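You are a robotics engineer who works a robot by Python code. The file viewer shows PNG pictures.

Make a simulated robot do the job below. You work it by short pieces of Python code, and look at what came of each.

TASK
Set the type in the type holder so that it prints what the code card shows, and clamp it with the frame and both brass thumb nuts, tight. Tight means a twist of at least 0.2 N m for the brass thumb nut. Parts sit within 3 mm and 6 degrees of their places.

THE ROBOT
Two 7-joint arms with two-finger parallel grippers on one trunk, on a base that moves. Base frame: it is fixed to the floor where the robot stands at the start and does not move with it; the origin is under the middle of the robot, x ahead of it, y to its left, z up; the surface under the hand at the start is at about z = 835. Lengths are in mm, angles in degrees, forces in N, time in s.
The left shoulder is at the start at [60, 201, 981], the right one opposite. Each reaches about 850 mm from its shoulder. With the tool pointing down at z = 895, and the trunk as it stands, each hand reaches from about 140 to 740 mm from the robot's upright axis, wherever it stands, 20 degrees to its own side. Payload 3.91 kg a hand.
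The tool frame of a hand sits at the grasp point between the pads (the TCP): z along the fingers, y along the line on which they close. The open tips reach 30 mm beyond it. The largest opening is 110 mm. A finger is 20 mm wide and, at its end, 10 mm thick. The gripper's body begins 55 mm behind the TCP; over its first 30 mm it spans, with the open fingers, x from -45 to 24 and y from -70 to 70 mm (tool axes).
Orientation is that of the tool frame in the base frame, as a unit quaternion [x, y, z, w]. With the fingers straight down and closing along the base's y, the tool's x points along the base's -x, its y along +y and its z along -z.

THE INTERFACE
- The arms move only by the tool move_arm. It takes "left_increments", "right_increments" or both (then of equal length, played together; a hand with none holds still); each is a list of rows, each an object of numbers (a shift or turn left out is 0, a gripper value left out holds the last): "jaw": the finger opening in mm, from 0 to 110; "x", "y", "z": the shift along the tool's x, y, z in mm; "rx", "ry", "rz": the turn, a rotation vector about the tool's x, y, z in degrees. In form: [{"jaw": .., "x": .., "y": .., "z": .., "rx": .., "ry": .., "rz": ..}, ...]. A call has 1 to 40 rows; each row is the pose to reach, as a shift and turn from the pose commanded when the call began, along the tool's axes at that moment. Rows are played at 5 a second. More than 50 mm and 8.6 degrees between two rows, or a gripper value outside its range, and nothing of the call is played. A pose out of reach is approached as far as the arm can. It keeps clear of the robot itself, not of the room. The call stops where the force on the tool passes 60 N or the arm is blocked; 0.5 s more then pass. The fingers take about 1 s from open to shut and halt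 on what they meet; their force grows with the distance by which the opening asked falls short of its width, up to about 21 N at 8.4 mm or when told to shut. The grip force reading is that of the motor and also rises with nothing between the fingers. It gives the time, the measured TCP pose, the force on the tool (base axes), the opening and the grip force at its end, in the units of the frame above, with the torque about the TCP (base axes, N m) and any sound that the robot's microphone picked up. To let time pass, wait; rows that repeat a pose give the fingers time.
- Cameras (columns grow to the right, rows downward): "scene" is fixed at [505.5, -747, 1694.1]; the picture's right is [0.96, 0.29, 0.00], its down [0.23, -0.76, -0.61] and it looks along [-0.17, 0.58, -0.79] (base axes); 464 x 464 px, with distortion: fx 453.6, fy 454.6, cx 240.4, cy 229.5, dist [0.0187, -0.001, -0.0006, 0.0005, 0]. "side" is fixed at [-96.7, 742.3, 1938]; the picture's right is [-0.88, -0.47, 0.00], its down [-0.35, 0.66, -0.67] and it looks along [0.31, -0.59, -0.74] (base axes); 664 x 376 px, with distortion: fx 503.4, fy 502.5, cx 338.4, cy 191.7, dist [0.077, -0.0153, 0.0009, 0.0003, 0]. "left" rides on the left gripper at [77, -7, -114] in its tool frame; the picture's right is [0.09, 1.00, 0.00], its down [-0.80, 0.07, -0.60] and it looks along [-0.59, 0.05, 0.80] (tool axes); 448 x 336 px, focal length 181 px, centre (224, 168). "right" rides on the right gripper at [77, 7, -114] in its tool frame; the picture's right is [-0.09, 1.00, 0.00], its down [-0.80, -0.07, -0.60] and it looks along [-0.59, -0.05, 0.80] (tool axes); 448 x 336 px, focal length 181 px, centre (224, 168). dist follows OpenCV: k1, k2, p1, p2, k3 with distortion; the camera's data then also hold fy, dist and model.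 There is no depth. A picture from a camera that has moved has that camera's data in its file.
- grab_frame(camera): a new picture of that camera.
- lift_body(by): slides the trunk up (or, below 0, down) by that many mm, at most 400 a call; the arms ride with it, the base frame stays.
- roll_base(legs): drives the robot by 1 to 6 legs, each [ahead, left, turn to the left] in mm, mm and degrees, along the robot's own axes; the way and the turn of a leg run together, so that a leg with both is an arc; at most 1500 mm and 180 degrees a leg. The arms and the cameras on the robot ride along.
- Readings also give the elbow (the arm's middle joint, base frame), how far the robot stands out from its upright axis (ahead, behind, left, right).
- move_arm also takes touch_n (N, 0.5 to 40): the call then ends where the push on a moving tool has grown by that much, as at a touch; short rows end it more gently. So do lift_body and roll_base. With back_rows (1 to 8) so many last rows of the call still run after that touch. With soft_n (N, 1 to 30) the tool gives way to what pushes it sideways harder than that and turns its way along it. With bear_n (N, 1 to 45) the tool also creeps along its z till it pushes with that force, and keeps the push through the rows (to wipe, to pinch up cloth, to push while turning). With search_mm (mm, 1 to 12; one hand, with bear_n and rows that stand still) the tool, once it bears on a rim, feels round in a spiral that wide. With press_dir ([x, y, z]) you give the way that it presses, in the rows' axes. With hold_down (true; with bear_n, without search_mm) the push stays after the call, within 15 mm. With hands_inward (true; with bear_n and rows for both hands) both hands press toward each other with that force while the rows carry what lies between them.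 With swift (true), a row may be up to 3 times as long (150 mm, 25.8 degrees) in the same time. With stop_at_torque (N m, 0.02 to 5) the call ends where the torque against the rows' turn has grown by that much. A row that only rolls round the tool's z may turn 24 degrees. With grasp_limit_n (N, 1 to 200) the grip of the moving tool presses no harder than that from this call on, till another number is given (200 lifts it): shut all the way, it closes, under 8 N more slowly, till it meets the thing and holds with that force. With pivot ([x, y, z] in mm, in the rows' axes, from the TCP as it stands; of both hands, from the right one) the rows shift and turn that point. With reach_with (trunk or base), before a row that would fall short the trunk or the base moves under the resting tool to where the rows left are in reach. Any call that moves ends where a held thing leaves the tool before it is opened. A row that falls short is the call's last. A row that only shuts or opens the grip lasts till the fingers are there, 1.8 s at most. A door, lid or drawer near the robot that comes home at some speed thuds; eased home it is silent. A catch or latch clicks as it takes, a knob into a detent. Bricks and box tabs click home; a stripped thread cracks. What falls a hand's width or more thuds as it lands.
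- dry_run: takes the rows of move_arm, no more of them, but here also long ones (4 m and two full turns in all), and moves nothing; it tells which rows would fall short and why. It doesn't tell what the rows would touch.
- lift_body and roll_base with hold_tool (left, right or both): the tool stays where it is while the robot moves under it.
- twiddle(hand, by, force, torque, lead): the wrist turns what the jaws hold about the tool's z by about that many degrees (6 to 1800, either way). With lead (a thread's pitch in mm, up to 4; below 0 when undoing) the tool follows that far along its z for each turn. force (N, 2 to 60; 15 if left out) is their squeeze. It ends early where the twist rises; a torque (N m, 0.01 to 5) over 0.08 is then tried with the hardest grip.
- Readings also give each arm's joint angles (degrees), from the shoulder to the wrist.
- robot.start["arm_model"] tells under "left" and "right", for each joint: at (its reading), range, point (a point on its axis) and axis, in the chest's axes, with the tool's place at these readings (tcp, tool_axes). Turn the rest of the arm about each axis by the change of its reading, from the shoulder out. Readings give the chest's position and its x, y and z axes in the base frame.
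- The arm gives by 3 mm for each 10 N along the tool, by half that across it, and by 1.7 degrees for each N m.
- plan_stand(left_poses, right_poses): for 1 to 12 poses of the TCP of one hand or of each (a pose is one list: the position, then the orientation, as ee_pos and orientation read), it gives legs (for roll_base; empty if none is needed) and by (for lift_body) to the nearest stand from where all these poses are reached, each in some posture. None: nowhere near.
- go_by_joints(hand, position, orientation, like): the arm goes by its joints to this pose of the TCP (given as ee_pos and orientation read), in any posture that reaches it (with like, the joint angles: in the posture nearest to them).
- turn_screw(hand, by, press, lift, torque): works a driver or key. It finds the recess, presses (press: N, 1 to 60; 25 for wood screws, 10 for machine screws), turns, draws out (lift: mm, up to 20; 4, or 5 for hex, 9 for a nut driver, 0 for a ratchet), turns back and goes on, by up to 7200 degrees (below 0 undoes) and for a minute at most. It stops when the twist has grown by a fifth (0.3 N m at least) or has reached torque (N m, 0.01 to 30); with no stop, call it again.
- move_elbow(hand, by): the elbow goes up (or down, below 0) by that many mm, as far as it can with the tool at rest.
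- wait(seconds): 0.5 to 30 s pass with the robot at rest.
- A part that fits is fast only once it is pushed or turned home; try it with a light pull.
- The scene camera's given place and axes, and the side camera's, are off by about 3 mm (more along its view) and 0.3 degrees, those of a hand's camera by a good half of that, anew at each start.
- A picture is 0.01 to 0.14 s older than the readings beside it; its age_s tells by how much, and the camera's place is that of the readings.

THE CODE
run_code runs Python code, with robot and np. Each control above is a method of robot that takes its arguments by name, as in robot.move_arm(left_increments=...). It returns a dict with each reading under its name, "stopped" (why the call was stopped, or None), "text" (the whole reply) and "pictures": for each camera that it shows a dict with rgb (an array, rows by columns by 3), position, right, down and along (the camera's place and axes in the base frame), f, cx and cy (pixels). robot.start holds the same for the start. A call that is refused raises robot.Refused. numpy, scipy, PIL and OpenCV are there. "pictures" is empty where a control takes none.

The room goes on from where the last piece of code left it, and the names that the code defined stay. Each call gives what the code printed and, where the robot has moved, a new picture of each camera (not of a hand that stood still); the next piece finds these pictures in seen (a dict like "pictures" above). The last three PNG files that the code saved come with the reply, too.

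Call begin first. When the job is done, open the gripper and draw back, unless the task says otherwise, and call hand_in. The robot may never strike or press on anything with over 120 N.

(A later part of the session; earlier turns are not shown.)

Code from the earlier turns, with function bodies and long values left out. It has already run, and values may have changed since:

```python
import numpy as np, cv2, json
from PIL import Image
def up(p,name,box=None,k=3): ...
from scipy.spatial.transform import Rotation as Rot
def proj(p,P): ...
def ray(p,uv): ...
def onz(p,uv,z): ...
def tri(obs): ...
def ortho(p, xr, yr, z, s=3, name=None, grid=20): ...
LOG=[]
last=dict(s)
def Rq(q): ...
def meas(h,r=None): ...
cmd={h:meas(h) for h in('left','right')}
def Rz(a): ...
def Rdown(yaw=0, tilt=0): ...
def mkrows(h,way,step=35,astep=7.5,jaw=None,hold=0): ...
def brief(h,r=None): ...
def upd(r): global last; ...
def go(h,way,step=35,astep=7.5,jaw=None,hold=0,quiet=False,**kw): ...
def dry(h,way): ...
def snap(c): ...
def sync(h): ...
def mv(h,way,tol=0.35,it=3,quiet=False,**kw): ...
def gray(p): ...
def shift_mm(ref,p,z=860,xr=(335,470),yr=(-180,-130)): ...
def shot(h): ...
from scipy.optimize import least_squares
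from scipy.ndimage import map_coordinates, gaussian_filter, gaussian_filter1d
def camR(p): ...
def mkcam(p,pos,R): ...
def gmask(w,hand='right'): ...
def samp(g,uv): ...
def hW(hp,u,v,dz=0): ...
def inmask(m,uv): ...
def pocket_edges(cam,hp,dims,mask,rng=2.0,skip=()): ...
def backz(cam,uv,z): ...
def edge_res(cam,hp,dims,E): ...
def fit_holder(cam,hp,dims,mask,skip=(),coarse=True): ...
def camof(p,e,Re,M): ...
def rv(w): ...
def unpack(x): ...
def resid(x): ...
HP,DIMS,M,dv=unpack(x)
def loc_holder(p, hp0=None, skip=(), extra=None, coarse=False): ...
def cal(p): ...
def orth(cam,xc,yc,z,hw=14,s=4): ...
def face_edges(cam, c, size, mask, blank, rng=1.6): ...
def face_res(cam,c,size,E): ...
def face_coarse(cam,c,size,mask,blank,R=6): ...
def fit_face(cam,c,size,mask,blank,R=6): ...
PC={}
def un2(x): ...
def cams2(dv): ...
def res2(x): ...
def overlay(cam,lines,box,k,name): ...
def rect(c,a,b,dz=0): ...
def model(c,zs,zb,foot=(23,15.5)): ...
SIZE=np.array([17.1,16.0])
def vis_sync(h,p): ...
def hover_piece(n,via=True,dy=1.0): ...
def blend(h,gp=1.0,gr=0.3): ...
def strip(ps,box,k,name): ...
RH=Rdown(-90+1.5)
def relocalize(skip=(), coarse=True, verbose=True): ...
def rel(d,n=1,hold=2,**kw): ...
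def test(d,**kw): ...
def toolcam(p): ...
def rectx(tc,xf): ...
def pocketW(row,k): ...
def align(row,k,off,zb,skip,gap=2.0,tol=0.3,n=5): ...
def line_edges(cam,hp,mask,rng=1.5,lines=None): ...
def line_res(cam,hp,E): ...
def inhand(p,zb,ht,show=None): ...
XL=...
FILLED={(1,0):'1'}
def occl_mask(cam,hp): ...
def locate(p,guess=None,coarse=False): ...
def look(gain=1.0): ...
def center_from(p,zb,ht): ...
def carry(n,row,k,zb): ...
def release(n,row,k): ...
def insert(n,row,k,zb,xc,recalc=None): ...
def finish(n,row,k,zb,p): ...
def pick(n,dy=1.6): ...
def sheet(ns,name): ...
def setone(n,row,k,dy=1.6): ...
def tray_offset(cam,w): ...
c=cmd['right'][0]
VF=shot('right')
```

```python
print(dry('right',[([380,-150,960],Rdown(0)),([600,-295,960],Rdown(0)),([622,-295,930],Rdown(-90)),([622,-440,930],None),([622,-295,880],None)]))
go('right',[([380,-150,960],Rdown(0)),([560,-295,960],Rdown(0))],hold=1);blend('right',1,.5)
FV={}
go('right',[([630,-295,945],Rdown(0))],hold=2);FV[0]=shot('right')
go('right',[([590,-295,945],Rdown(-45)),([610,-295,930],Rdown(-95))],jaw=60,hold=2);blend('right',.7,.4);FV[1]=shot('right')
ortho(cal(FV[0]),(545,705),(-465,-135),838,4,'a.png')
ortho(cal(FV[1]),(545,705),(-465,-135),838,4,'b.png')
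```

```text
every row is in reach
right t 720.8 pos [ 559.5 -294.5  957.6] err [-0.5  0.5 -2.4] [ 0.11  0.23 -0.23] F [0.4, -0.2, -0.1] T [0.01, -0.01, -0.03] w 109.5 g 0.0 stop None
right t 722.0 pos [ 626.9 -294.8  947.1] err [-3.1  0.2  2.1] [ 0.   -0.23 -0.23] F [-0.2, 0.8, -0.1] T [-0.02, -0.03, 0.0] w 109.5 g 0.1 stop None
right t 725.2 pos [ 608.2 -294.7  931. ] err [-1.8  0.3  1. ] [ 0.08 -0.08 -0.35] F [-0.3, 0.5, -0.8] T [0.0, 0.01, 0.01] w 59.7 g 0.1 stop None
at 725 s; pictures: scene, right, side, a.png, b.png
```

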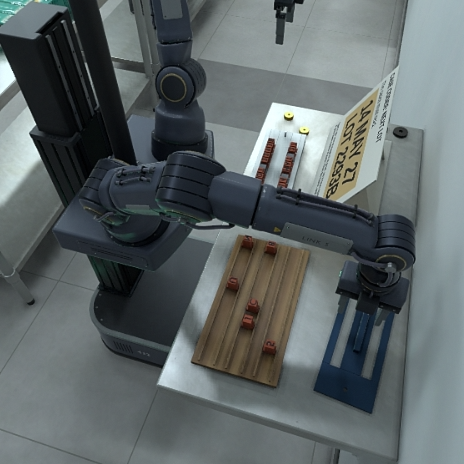

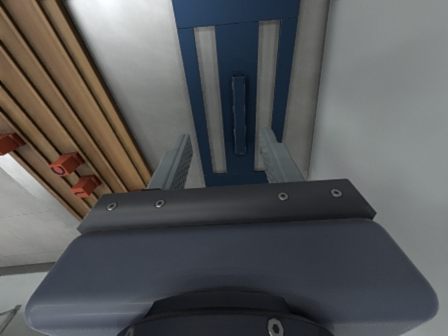

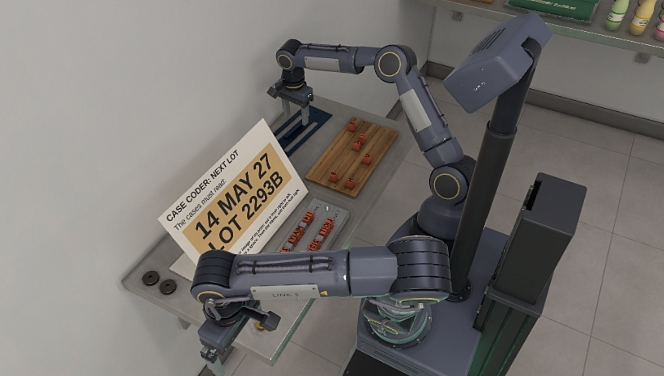

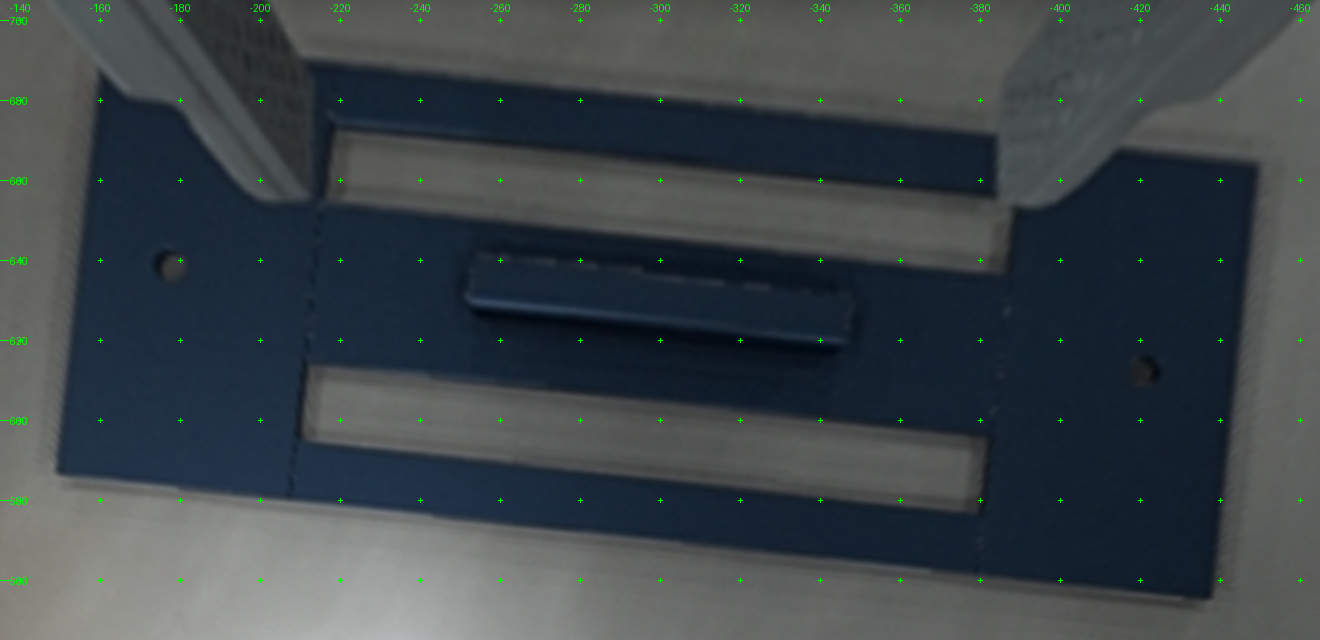

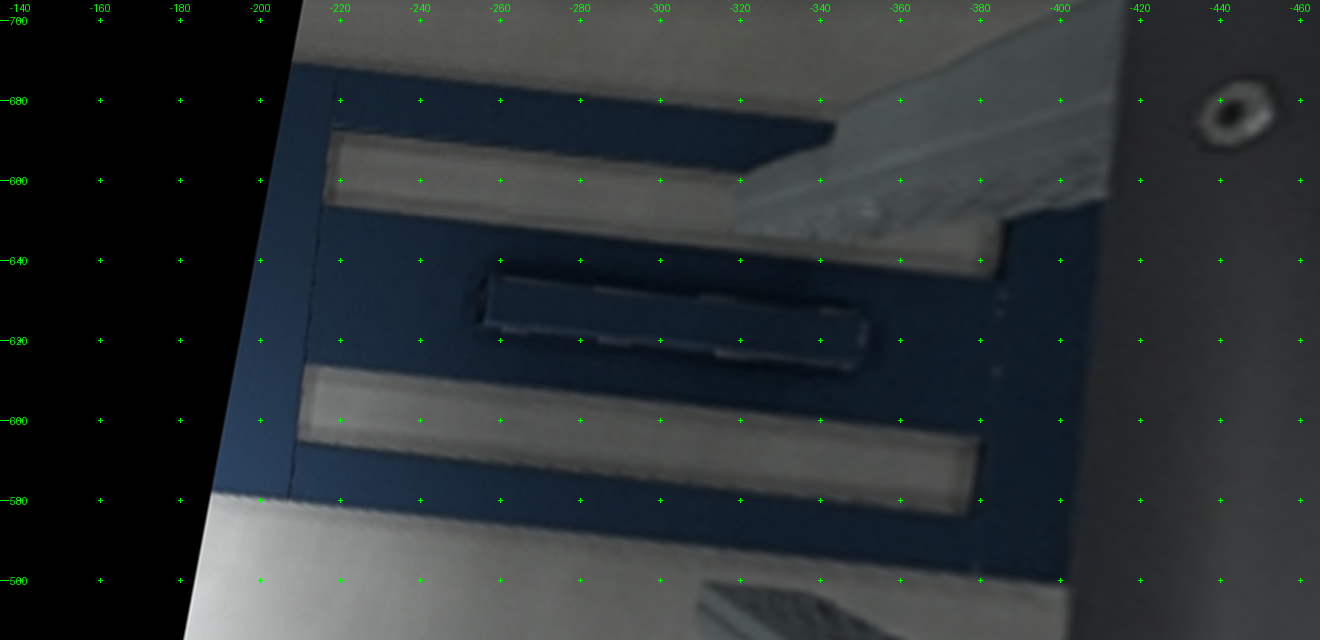

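```python
# frame pose: position of the top face's middle + rotation matrix; fd=(half width, half length, slot in, slot out, slot half length, thickness)
def flines(fd):
    hw,hl,si,so,sl,th=fd;L=[]
    for sg in(1,-1):
        L+=[(0,sg*hw,-hl+6,hl-6,sg,0),(1,sg*hl,-hw+6,hw-6,sg,1),(0,sg*si,-sl+5,sl-5,sg,2),(0,sg*so,-sl+5,sl-5,-sg,3)]
        for s2 in(1,-1): L.append((1,sg*sl,s2*30-7,s2*30+7,-sg,4))
    return L
def fedges(cam,fp,fR,fd,mask,rng=2.5,thr=.5):
    g=cam['rgb'][...,0].astype(np.float32);t=np.arange(-rng,rng+.01,.1);out=[];cl=fR.T@(cam['position']-fp)
    for j,(ax,pos,a,b,nrm,kind) in enumerate(flines(fd)):
        low=(cl[ax]-pos)*nrm>0   # the wall faces the camera: the outline is its lower edge
        z=-fd[5] if low else 0
        for c in np.arange(a+2.3,b-2,4.6):
            o=c+np.linspace(-2.3,2.3,7);A=(pos+nrm*t)[:,None]+0*o;B=o+0*t[:,None]
            W=np.stack([A,B,0*A+z] if ax==0 else [B,A,0*A+z],-1)@fR.T+fp
            if ((W-cam['position'])@cam['along']).min()<20: continue
            uv=proj(cam,W)
            if not inmask(mask,uv).all(): continue
            pr=samp(g,uv).mean(1);d=gaussian_filter1d(pr,2,order=1,mode='nearest');i=np.argmax(d)
            if i<3 or i>len(t)-4 or d[i]<thr: continue
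            di=0.5*(d[i-1]-d[i+1])/(d[i-1]-2*d[i]+d[i+1]);px=uv[i,3]+di*(uv[i+1,3]-uv[i-1,3])/2
            out.append((px[0],px[1],j,low))
    return np.array(out).reshape(-1,4)
def fres(cam,fp,fR,fd,E):
    L=np.array(flines(fd))[E[:,2].astype(int)]
    d=((E[:,0]-cam['cx'])/cam['f'])[:,None]*cam['right']+((E[:,1]-cam['cy'])/cam['f'])[:,None]*cam['down']+cam['along']
    d=d@fR;o=fR.T@(cam['position']-fp);z=-fd[5]*E[:,3];W=o+d*((z-o[2])/d[:,2])[:,None]
    return np.where(L[:,0]==0,W[:,0],W[:,1])-L[:,1]
for k,(y,x) in enumerate([(-230,630),(-380,617),(-460,608)]):
    go('right',[([x,y,915],Rdown(-96))],hold=2,quiet=True);FV[2+k]=shot('right')
FD=np.array([55,145,20.3,39.7,86,3.5]);FP=np.array([625.5,-299.3,838.5,-6.1])
for rng in(2.5,1.5):
    Es={k:fedges(cal(p),FP[:3],Rz(FP[3]),FD,gmask(p['w']),rng) for k,p in FV.items()}
    def f(x):
        dv=x[10:].reshape(-1,6);out=[(dv/[.7,.7,.7,.1,.1,.1]).ravel(),[(x[5]-145)/.1]]
        for (k,p),d in zip(FV.items(),dv): out.append(fres(camof(p,p['ee'][0]+d[:3],rv(d[3:])@p['ee'][1],M),x[:3],Rz(x[3]),x[4:10],Es[k])/.4)
        return np.concatenate(out)
    r=least_squares(f,np.r_[FP,FD,np.zeros(6*len(FV))],loss='soft_l1');FP=r.x[:4];FD=r.x[4:10]
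    print(FP,FD,r.fun.std(),[len(e) for e in Es.values()])
print(r.x[10:].reshape(-1,6))
```

```text
[ 625.01 -298.73  837.66   -6.24] [ 54.72 144.99  20.03  39.89  86.2    3.11] 0.47981246533545363 [277, 182, 4, 4, 6]
[ 625.01 -298.68  837.58   -6.24] [ 54.72 144.99  20.04  39.88  86.2    3.09] 0.43355594836557115 [278, 188, 2, 5, 5]
[[-0.3   0.42 -1.02  0.02  0.   -0.03]
 [ 0.29  0.13  0.19 -0.   -0.03  0.03]
 [ 1.08 -0.06  0.05 -0.   -0.02 -0.  ]
 [-0.9  -0.13  0.27 -0.    0.02  0.02]
 [-0.03 -0.33  0.09 -0.01  0.    0.01]]
at 730 s; pictures: scene, right, side
```

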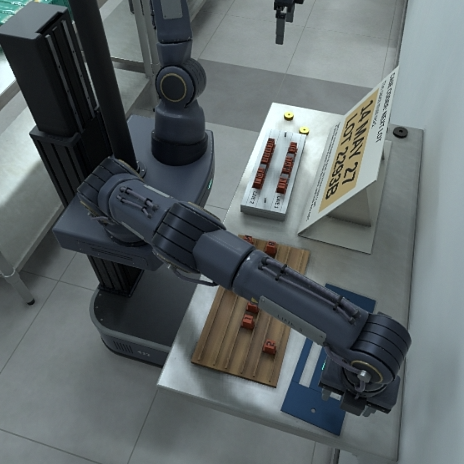

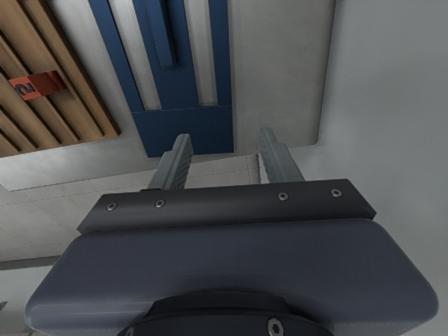

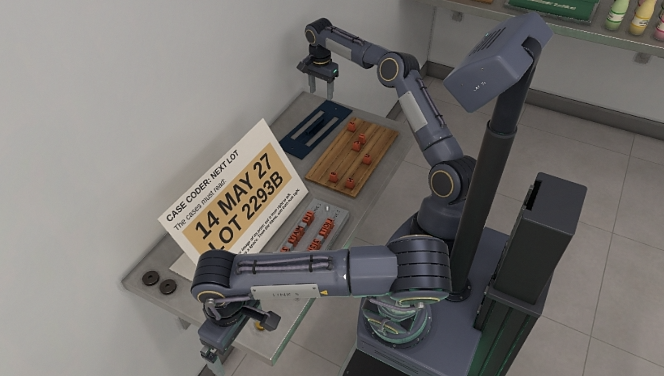

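```python
for t in LOG[-4:]:
    print([l for l in t.split('\n') if l.startswith(('time','right_ee','right_ft','right_mean','robot x','stopped','sound','heard')) or ':' not in l])
print(LOG[-3])
W=Image.new('RGB',(1344,800))
for j,k in enumerate((1,2,3,4)): W.paste(Image.fromarray(FV[k]['rgb']).crop((0,0,448,266)).resize((672,400),Image.LANCZOS),(672*(j%2),400*(j//2)))
W.save('a.png')
ortho(snap('scene'),(420,730),(-520,-80),837,2.8,'b.png',20)
```

```text
['time_s: 725.2', 'right_ee_pos: [608.2, -294.7, 931.0]', 'right_ft_force: [-0.3, 0.5, -0.8]', 'right_mean force: [-0.08, 0.3, -0.16]', 'robot x, y, heading: [-1.9, 1.1, 0.1]']
['time_s: 726.8', 'right_ee_pos: [630.0, -228.2, 916.4]', 'right_ft_force: [-0.9, -0.3, 0.5]', 'right_mean force: [-0.12, 0.04, -0.01]', 'robot x, y, heading: [-1.9, 1.1, 0.1]']
['time_s: 728.7', 'right_ee_pos: [617.7, -380.3, 913.8]', 'right_ft_force: [-0.3, 0.3, 0.9]', 'right_mean force: [-0.03, -0.27, 0.46]', 'robot x, y, heading: [-1.9, 1.1, 0.1]']
['time_s: 729.9', 'right_ee_pos: [610.9, -459.7, 916.0]', 'right_ft_force: [0.7, 0.4, 0.3]', 'right_mean force: [0.03, -0.42, 0.04]', 'robot x, y, heading: [-1.9, 1.1, 0.1]']
time_s: 726.8
left_ee_pos: [277.5, 448.8, 1051.8]
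left_orientation: [0.0, 1.0, 0.0, -0.001]
left_ft_force: [-0.1, 0.5, 0.2]
left_mean force: [-0.18, 0.32, -0.15]
left_wrist_torque: [0.03, -0.01, -0.04]
left_gripper_width: 110.0
left_grip_force: 0.0
left_joint angles: [1.3, -10.8, -25.4, 97.7, -22.6, 83.2, -25.7]
left_elbow: [-4.9, 313.3, 1295.7]
right_ee_pos: [630.0, -228.2, 916.4]
right_orientation: [0.741, 0.672, 0.002, 0.0]
right_ft_force: [-0.9, -0.3, 0.5]
right_mean force: [-0.12, 0.04, -0.01]
right_wrist_torque: [-0.02, 0.02, -0.04]
right_gripper_width: 59.7
right_grip_force: 0.0
right_joint angles: [3.2, 51.8, 12.6, 51.5, -30.2, 80.4, 106.4]
right_elbow: [326.7, -285.5, 1172.8]
right joints allow a turn about the tool's z of: [70.0, -290.0]
trunk travel left (down, up): [-426.0, 164.0]
robot x, y, heading: [-1.9, 1.1, 0.1]
stands out: [688.0, 287.0, 519.0, 357.0]
chest position: [2.1, -0.1, 980.8]
chest axes: [[1.0, 0.0, -0.0017], [0.0, 1.0, -0.0004], [0.0017, 0.0004, 1.0]]
at 730 s; pictures: a.png, b.png
```

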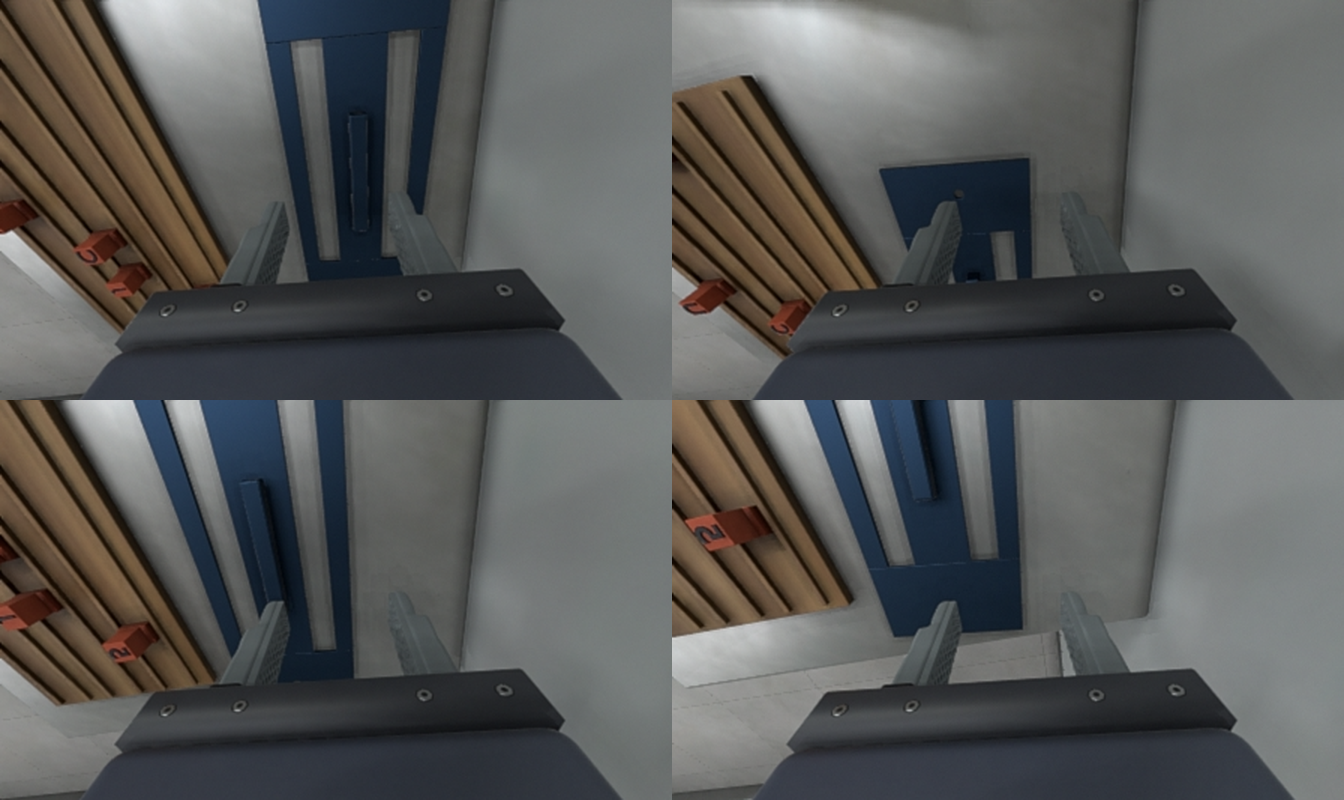

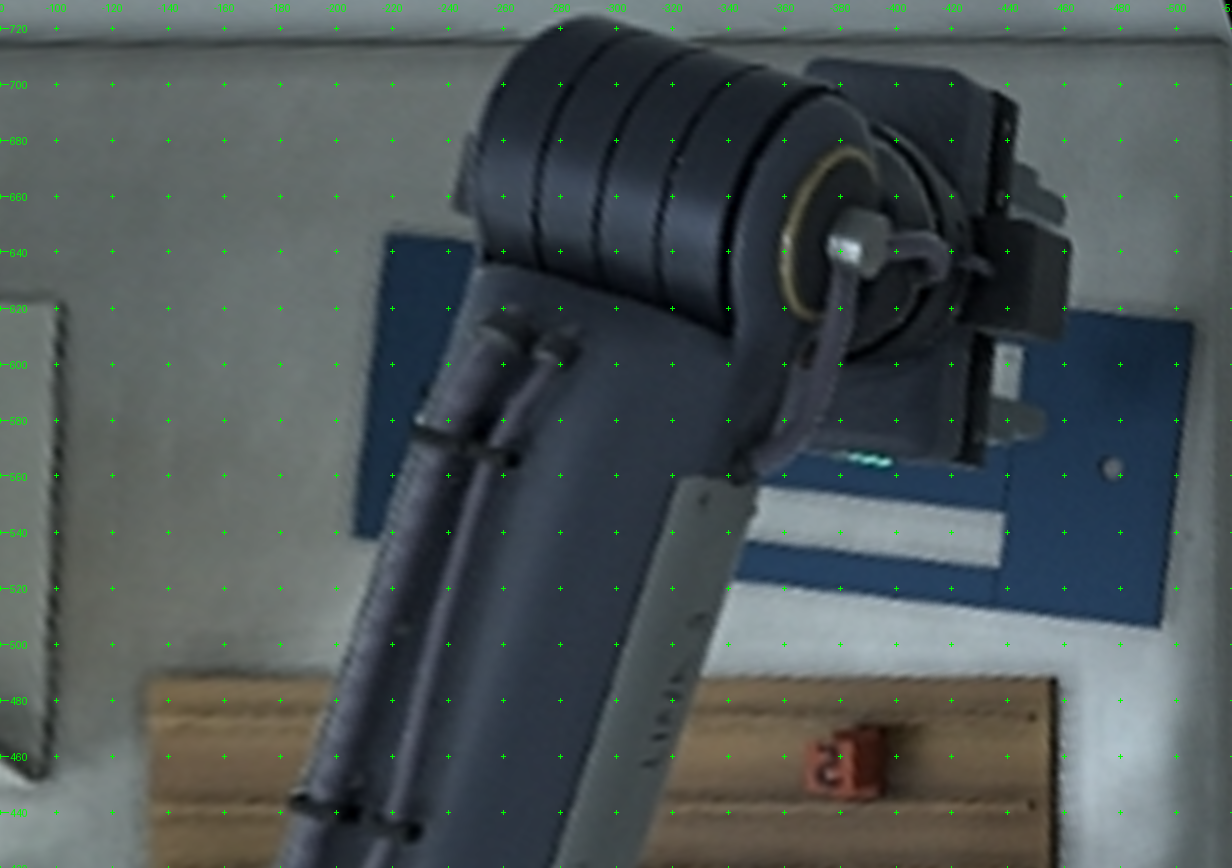

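```python
def fit_frame(cam,FP,mask,coarse=True):
    FP=np.array(FP,float)
    if coarse:
        best=None
        for dx in np.arange(-8,8.1,2):
            for dy in np.arange(-8,8.1,4):
                E=fedges(cam,FP[:3]+[dx,dy,0],Rz(FP[3]),FD,mask,2,1.0)
                if len(E)==0: continue
                L=np.array(flines(FD))[E[:,2].astype(int)];sc=(L[:,0]==0).sum()+6*(L[:,0]==1).sum()
                if best is None or sc>best[0]: best=(sc,dx,dy)
        FP[:2]+=best[1:]
    for rng in(3,2,1.5):
        E=fedges(cam,FP[:3],Rz(FP[3]),FD,mask,rng)
        r=least_squares(lambda x:fres(cam,x[:3],Rz(x[3]),FD,E),FP,loss='soft_l1',f_scale=.2);FP=r.x
    L=np.array(flines(FD))[E[:,2].astype(int)]
    return FP,len(E),int((L[:,0]==1).sum()),r.fun.std()
FD=np.array([54.75,145,20.05,39.9,86.2,3.1])
for k in(2,3,4): print(k,fit_frame(cal(FV[k]),[577,-355,837.6,-6.2],gmask(60)))
FP=fit_frame(cal(FV[3]),[577,-355,837.6,-6.2],gmask(60))[0]
RF=Rdown(-90+FP[3])
go('right',[([FP[0],FP[1],915],RF)],jaw=32,hold=2);blend('right',.7,.4)
go('right',[([FP[0],FP[1],895],RF)],hold=2,touch_n=5)
p=shot('right');f=fit_frame(cal(p),FP,gmask(32));print(f,p['ee'][0])
def fmodel(fp,fR):
    W=lambda P:np.array(P,float)@fR.T+fp
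    rr=lambda a,b,c,d,z:W([[a,c,z],[b,c,z],[b,d,z],[a,d,z],[a,c,z]])
    return [(rr(-55,55,-100,110,0),(0,255,0)),(rr(20,40,-86,86,0),(0,255,0)),(rr(-20,-40,-86,86,0),(0,255,0)),(rr(-6,6,-45,45,14),(255,255,0)),(rr(-6,6,-45,45,0),(255,0,255))]
overlay(cal(p),fmodel(f[0][:3],Rz(f[0][3])),(130,0,320,190),6,'a.png')
```

```text
2 (array([ 575.99, -352.8 ,  838.07,   -6.69]), 72, 24, np.float64(0.1494181223252039))
3 (array([ 575.76, -352.29,  836.96,   -6.65]), 191, 3, np.float64(0.09952626328685284))
4 (array([ 577.15, -351.79,  839.11,   -6.6 ]), 138, 14, np.float64(0.1027811578963879))
right t 731.8 pos [ 576.1 -351.9  914.3] err [ 0.3  0.4 -0.7] [0. 0. 0.] F [1.0, -0.2, 0.5] T [0.02, 0.02, -0.02] w 32.1 g 0.1 stop None
right t 733.1 pos [ 576.7 -353.1  895.9] err [ 0.9 -0.8  0.9] [ 0.09  0.24 -0.16] F [-0.3, -0.4, 0.7] T [0.02, 0.0, 0.02] w 31.6 g 0.1 stop None
(array([ 576.64, -354.46,  838.27,   -6.81]), 126, 6, np.float64(0.10407309162081044)) [ 576.7 -353.1  895.9]
at 733 s; pictures: scene, right, side, a.png
```

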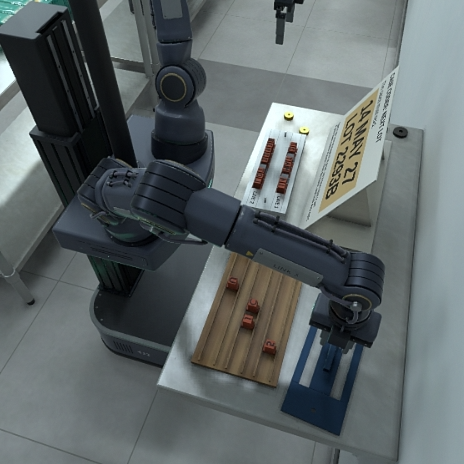

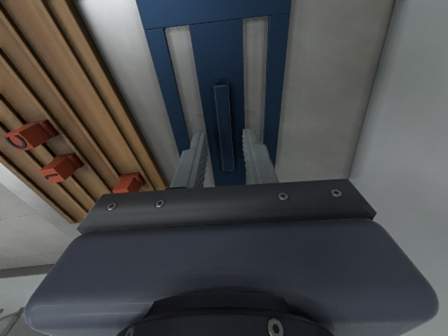

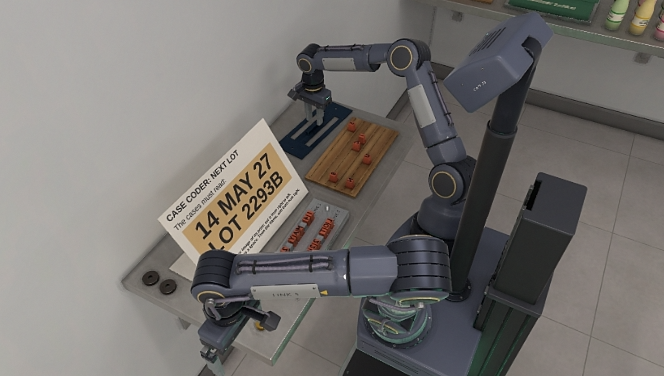

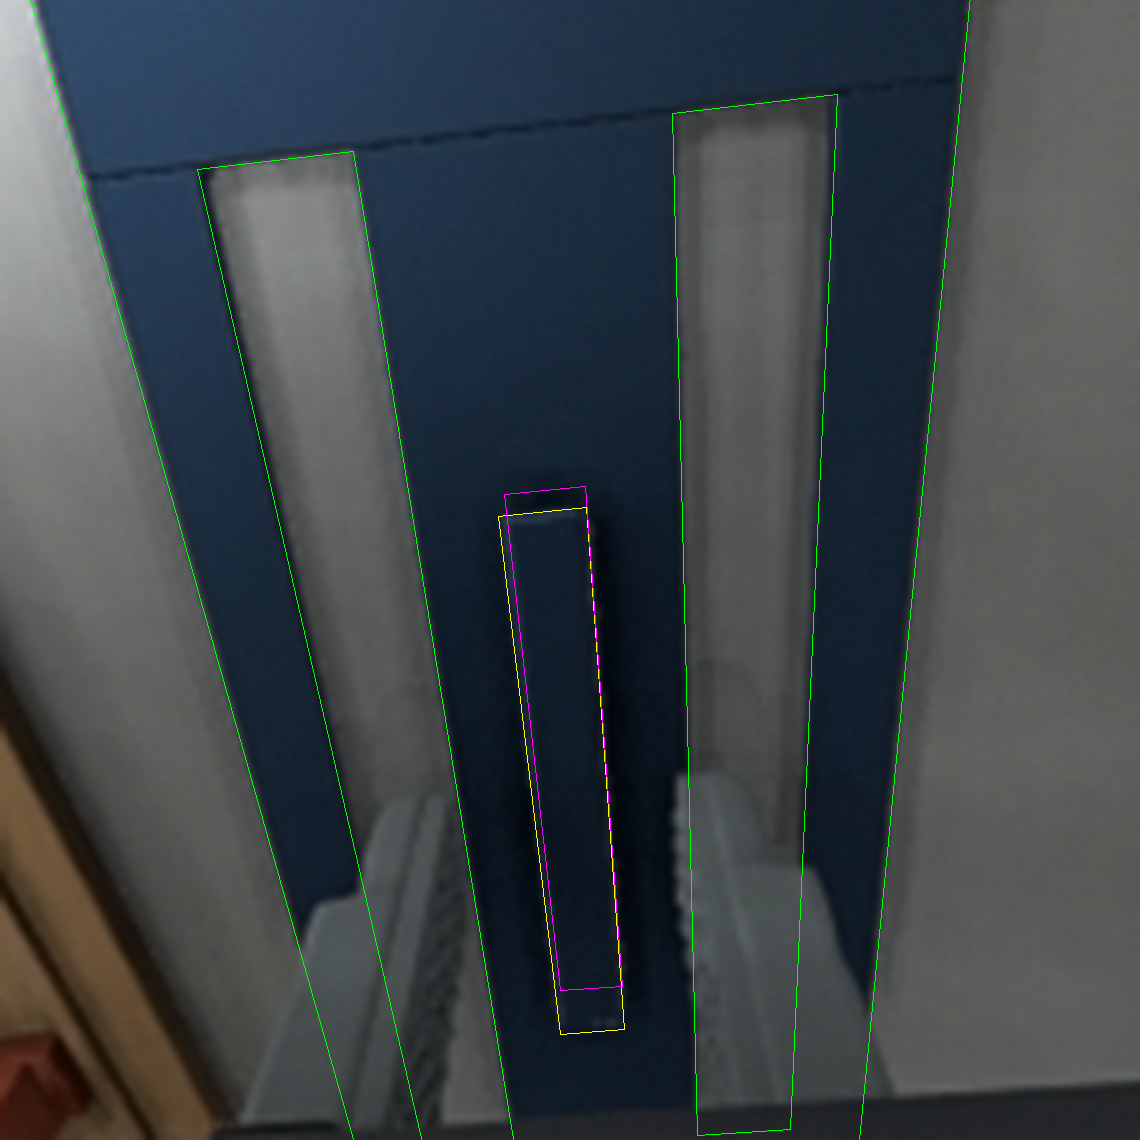

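```python
d=f[0][:3]-p['ee'][0]
r=rel([d[0],d[1],d[2]+30.65+2.0],n=6,touch_n=5)
p=shot('right');f=fit_frame(cal(p),f[0],gmask(32),False);d=f[0][:3]-p['ee'][0];print(f,d)
assert np.linalg.norm(d[:2])<1.6 and not r['stopped']
go('right',[(cmd['right'][0],None)],jaw=0,hold=4,grasp_limit_n=200)
r=rel([0,0,12],n=6,hold=4);brief('right');print(r['right_mean force'])
def frame_inhand(p,x0=None):
    tc=toolcam(p);B=np.array([[0,1,0],[1,0,0],[0,0,-1.]])  # frame axes in the tool's
    x=np.r_[0,0,32.6,0,0,0] if x0 is None else np.array(x0);m=gmask(p['w'])
    for rng in(3,2,1.5):
        E=fedges(tc,x[:3],rv(x[3:])@B,FD,m,rng)
        r=least_squares(lambda x:fres(tc,x[:3],rv(x[3:])@B,FD,E),x,loss='soft_l1',f_scale=.2);x=r.x
    L=np.array(flines(FD))[E[:,2].astype(int)]
    return x,len(E),int((L[:,0]==1).sum()),r.fun.std()
BF=np.array([[0,1,0],[1,0,0],[0,0,-1.]])
p=shot('right');g=frame_inhand(p);print(g)
overlay(toolcam(p),fmodel(g[0][:3],rv(g[0][3:])@BF),(130,0,320,190),6,'a.png')
```

```text
(array([ 576.65, -353.53,  837.89,   -6.83]), 111, 6, np.float64(0.0985377096571481)) [ -0.25   0.97 -33.11]
right t 736.7 pos [ 577.2 -354.2  870.6] err [ 1.5 -0.5  0.6] [ 0.23 -0.26  0.  ] F [-0.1, 0.4, 0.4] T [-0.01, 0.01, 0.01] w 11.6 g 20.5 stop None
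right t 738.8 pos [ 575.8 -353.6  883.1] err [0.1 0.1 1.1] [ 0.23 -0.26  0.  ] F [-0.6, 0.0, -3.2] T [0.0, -0.04, 0.01] w 11.6 g 20.8 stop None
[-0.36, -0.19, -2.91]
(array([ 1.19,  0.08, 33.44,  0.61, -0.23,  0.07]), 130, 4, np.float64(0.18251001667997388))
at 739 s; pictures: scene, right, side, a.png
```

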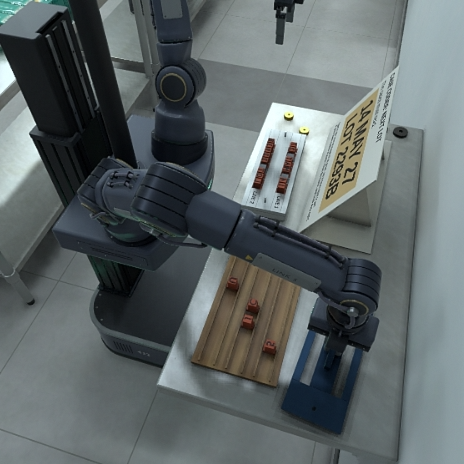

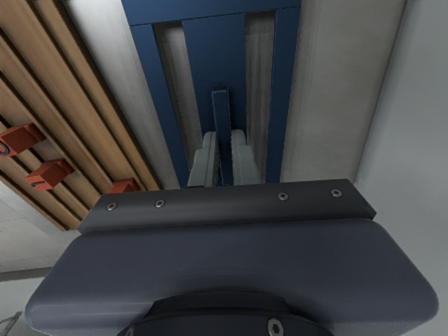

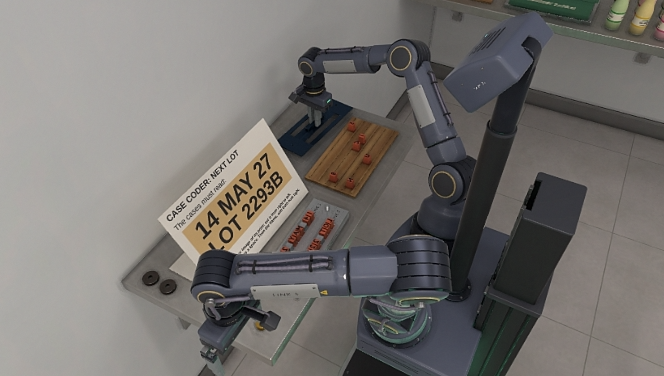

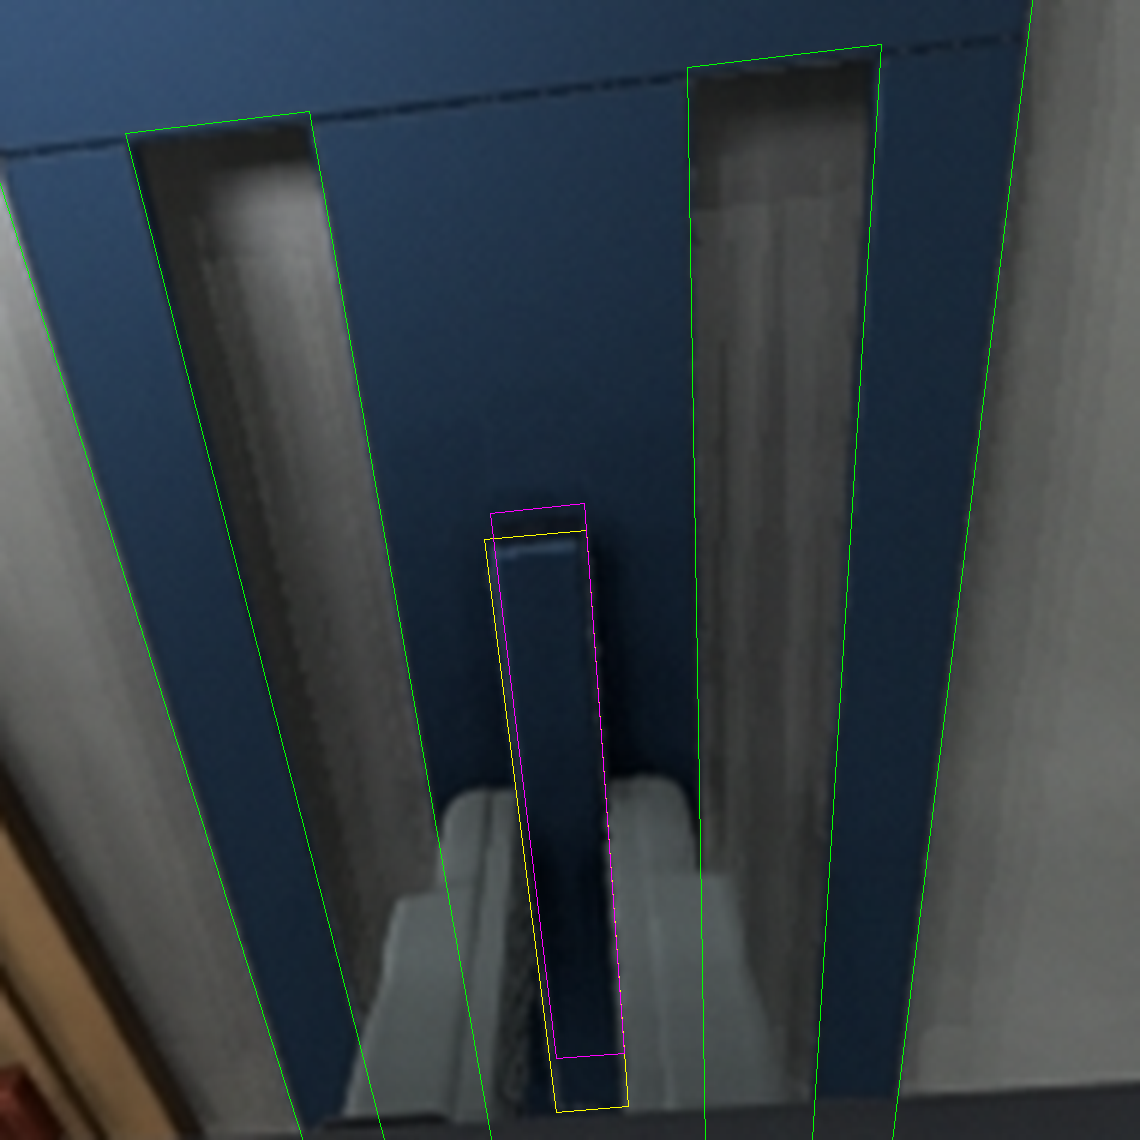

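```python
c=cmd['right'][0]
go('right',[([c[0],c[1],950],None)],step=15)
go('right',[([360,-250,950],RH)],step=20,hold=1);blend('right',1,.5)
go('right',[([353,83,950],RH)],step=20,hold=3);blend('right',1,.5)
# reference texture of the type faces in the holder's frame
XL2=XL+[[1,-144.75,-50,50,1],[0,17.45,-140,-90,0],[0,-17.95,-140,-90,0]]
cam=cal(VF);hp=HP.copy()
for rng in(3,2,1.5):
    L=line_edges(cam,hp,gmask(110),rng,XL2);r=least_squares(lambda x:line_res(cam,x,L),hp,loss='soft_l1',f_scale=.2);hp=r.x
print(hp,len(L),r.fun.std(),np.bincount(L[:,4].astype(int)))
pts=[]
for (row,k),n in FILLED.items():
    if n[0]=='_': continue
    U,Vv=np.meshgrid(np.arange(-7.5,7.6,.5),np.arange(-7.5,7.6,.5));pts.append(np.stack([U.ravel()+row*30,Vv.ravel()+(k-4)*19,np.full(U.size,row*100+k)],-1))
TP=np.concatenate(pts)
TV=samp(cam['rgb'][...,0].astype(float),proj(cam,hW(hp,TP[:,0],TP[:,1],20)))
for (row,k),n in FILLED.items():
    c=np.r_[hW(hp,row*30.,(k-4)*19.,14 if n[0]=='_' else 20),hp[3]]
    if n[0]!='_':
        g,E,sd=fit_face(cam,c,SIZE,gmask(110),False,1);print(n,(g-c)[[0,1,3]],len(E),round(sd,2))
p=shot('right');g=frame_inhand(p);print(g);GF=g[0]
up(p,'a.png',(130,0,320,190),6)
```

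```text
right t 740.4 pos [ 575.4 -354.5  951.9] err [-0.3 -0.8  1.9] [ 0.3  -0.34  0.  ] F [-0.2, 0.6, -2.4] T [0.0, -0.02, -0.01] w 11.6 g 20.9 stop None
right t 743.3 pos [ 360.7 -250.8  951.9] err [ 0.7 -0.8  1.9] [-0.08 -0.41 -0.2 ] F [-0.7, 1.1, -2.4] T [0.0, -0.01, -0.02] w 11.6 g 21.1 stop None
right t 747.9 pos [350.6  82.8 947.6] err [-2.4 -0.2 -2.4] [ 0.16 -0.16  0.44] F [-0.3, -0.6, -3.0] T [-0.02, -0.02, -0.03] w 11.6 g 20.4 stop None
[353.98  83.52 864.27   1.42] 79 0.08668484491163228 [26 13 10  6  6  0  0 12  0  6]
1 [-0.19 -0.09  3.07] 15 0.34
L [-0.27 -0.04  0.63] 16 0.29
4 [-0.45  0.38 -0.05] 15 0.15
O [0.21 0.13 0.19] 16 0.11
T [-0.16  0.35 -0.17] 16 0.05
M [-0.3   0.22 -0.82] 12 0.07
A [-0.21  0.19  0.82] 14 0.22
2a [0.08 0.21 2.12] 16 0.25
Y [0.22 0.88 1.37] 12 0.22
2b [-0.01  0.39 -1.04] 16 0.17
9 [-0.19  0.02  0.71] 15 0.08
2c [-0.17  0.26  2.  ] 13 0.26
3 [0.23 0.14 0.28] 16 0.09
7 [ 0.31  0.55 -1.58] 10 0.33
B [-0.25  0.76  3.67] 16 0.36
(array([ 0.28,  0.18, 33.63,  0.61,  0.04,  0.01]), 127, 6, np.float64(0.40972303191651205))
at 748 s; pictures: scene, right, side, a.png
```

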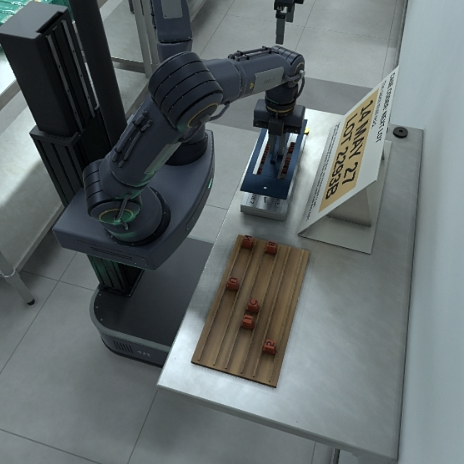

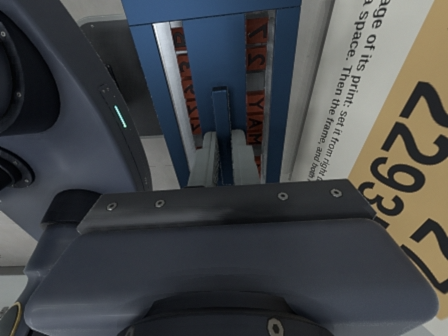

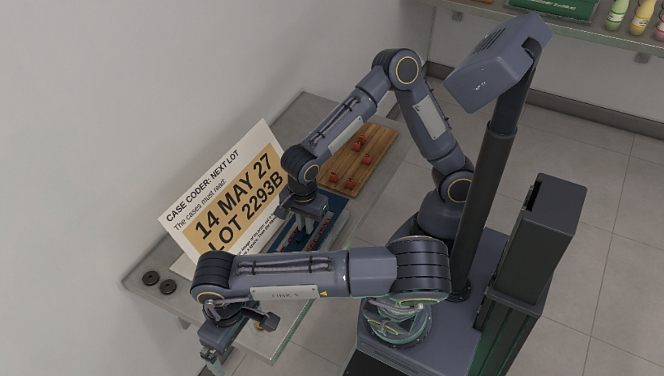

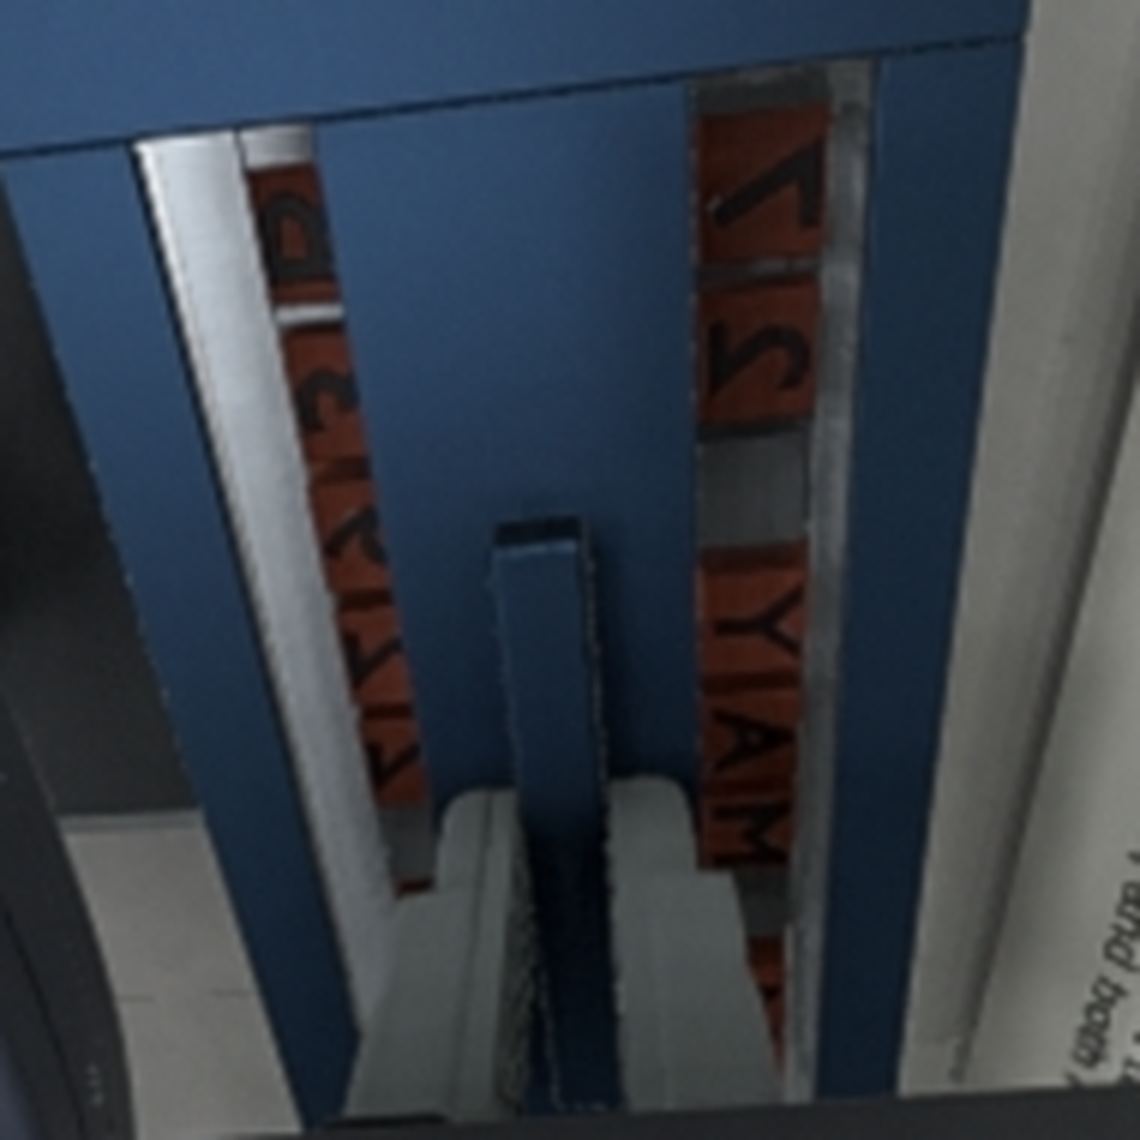

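```python
from scipy.optimize import minimize
GF=np.array([0.6,0.12,33.45,0.6,-0.1,0.04])
def slot_mask(p):
    tc=toolcam(p);fR=rv(GF[3:])@BF;S=4;ms=[]
    for z in(0,-3.1):
        m=np.zeros((336*S,448*S),np.uint8)
        for sg in(1,-1):
            P=np.array([[sg*21,-85,z],[sg*39,-85,z],[sg*39,85,z],[sg*21,85,z]])@fR.T+GF[:3]
            cv2.fillConvexPoly(m,np.round(proj(tc,P)*S).astype(np.int32),1)
        ms.append(m)
    return (ms[0]*ms[1])[S//2::S,S//2::S]*gmask(p['w'])
def locate_f(p,coarse=True):
    e,Re=p['ee'];cam=camof(p,e,Re,M);g=cam['rgb'][...,0].astype(float);m=slot_mask(p)
    def score(hp,sel=None):
        uv=proj(cam,hW(hp,TP[:,0],TP[:,1],20));ok=inmask(m,uv) if sel is None else sel
        v=map_coordinates(g,[uv[ok,1]-.5,uv[ok,0]-.5],order=1);ids_=TP[ok,2];t=TV[ok];s_=0;n=0
        for i in np.unique(ids_):
            w=ids_==i
            if w.sum()>200: s_+=np.corrcoef(v[w],t[w])[0,1]*w.sum();n+=w.sum()
        return (s_/max(n,1),ok)
    hp=HP.copy()
    if coarse:
        b=max(((score(hp+[dx,dy,0,0])[0],dx,dy) for dx in np.arange(-3,3.1,1) for dy in np.arange(-3,3.1,1)));hp[:2]+=b[1:]
    for it in range(2):
        sel=score(hp)[1]
        r=minimize(lambda x:-score(x,sel)[0],hp,method='Nelder-Mead',options=dict(initial_simplex=np.vstack([hp,hp+np.diag([.5,.5,1,.3])]),xatol=.01,fatol=1e-5));hp=r.x
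    # the frame's pose in the holder's axes
    fp=e+Re@GF[:3];fR=Re@rv(GF[3:])@BF
    p['fpos']=Rz(-hp[3])@(fp-hp[:3]);p['frot']=np.degrees(Rot.from_matrix(Rz(-hp[3])@fR).as_rotvec());p['score']=-r.fun;p['hp']=hp
    print('  frame in holder',p['fpos'],p['frot'],'score',round(-r.fun,2),'hp',hp)
    return p
p=locate_f(shot('right'))
def fcorrect(p,z,gain=1.0,rot=True):
    d=Rz(HP[3])@np.r_[-gain*p['fpos'][:2],0];d[2]=z-p['fpos'][2]
    R=rv(Rz(HP[3])@(-gain*p['frot']))@cmd['right'][1] if rot else None
    return go('right',[(cmd['right'][0]+d,R)],step=5,hold=3,quiet=True,touch_n=5)
fcorrect(p,30);p=locate_f(shot('right'))
fcorrect(p,26,.7);p=locate_f(shot('right'))
print(last['right_mean force'],frame_inhand(p,GF))
up(p,'a.png',(130,0,320,190),6)
```

```text
frame in holder [-1.66  0.6  50.37] [0.06 0.44 0.38] score 0.87 hp [352.46  82.94 863.79   1.53]
  frame in holder [-1.12 -0.24 29.97] [ 0.14  0.19 -0.2 ] score 0.91 hp [352.46  82.92 864.79   1.46]
  frame in holder [-0.13 -0.81 26.55] [ 0.06  0.27 -0.2 ] score 0.88 hp [352.5   84.81 864.7    1.46]
[0.13, -0.08, -3.19] (array([-0.82,  0.42, 33.38,  1.51,  0.03,  0.07]), 130, 6, np.float64(0.3938761339078223))
at 751 s; pictures: scene, right, side, a.png
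```

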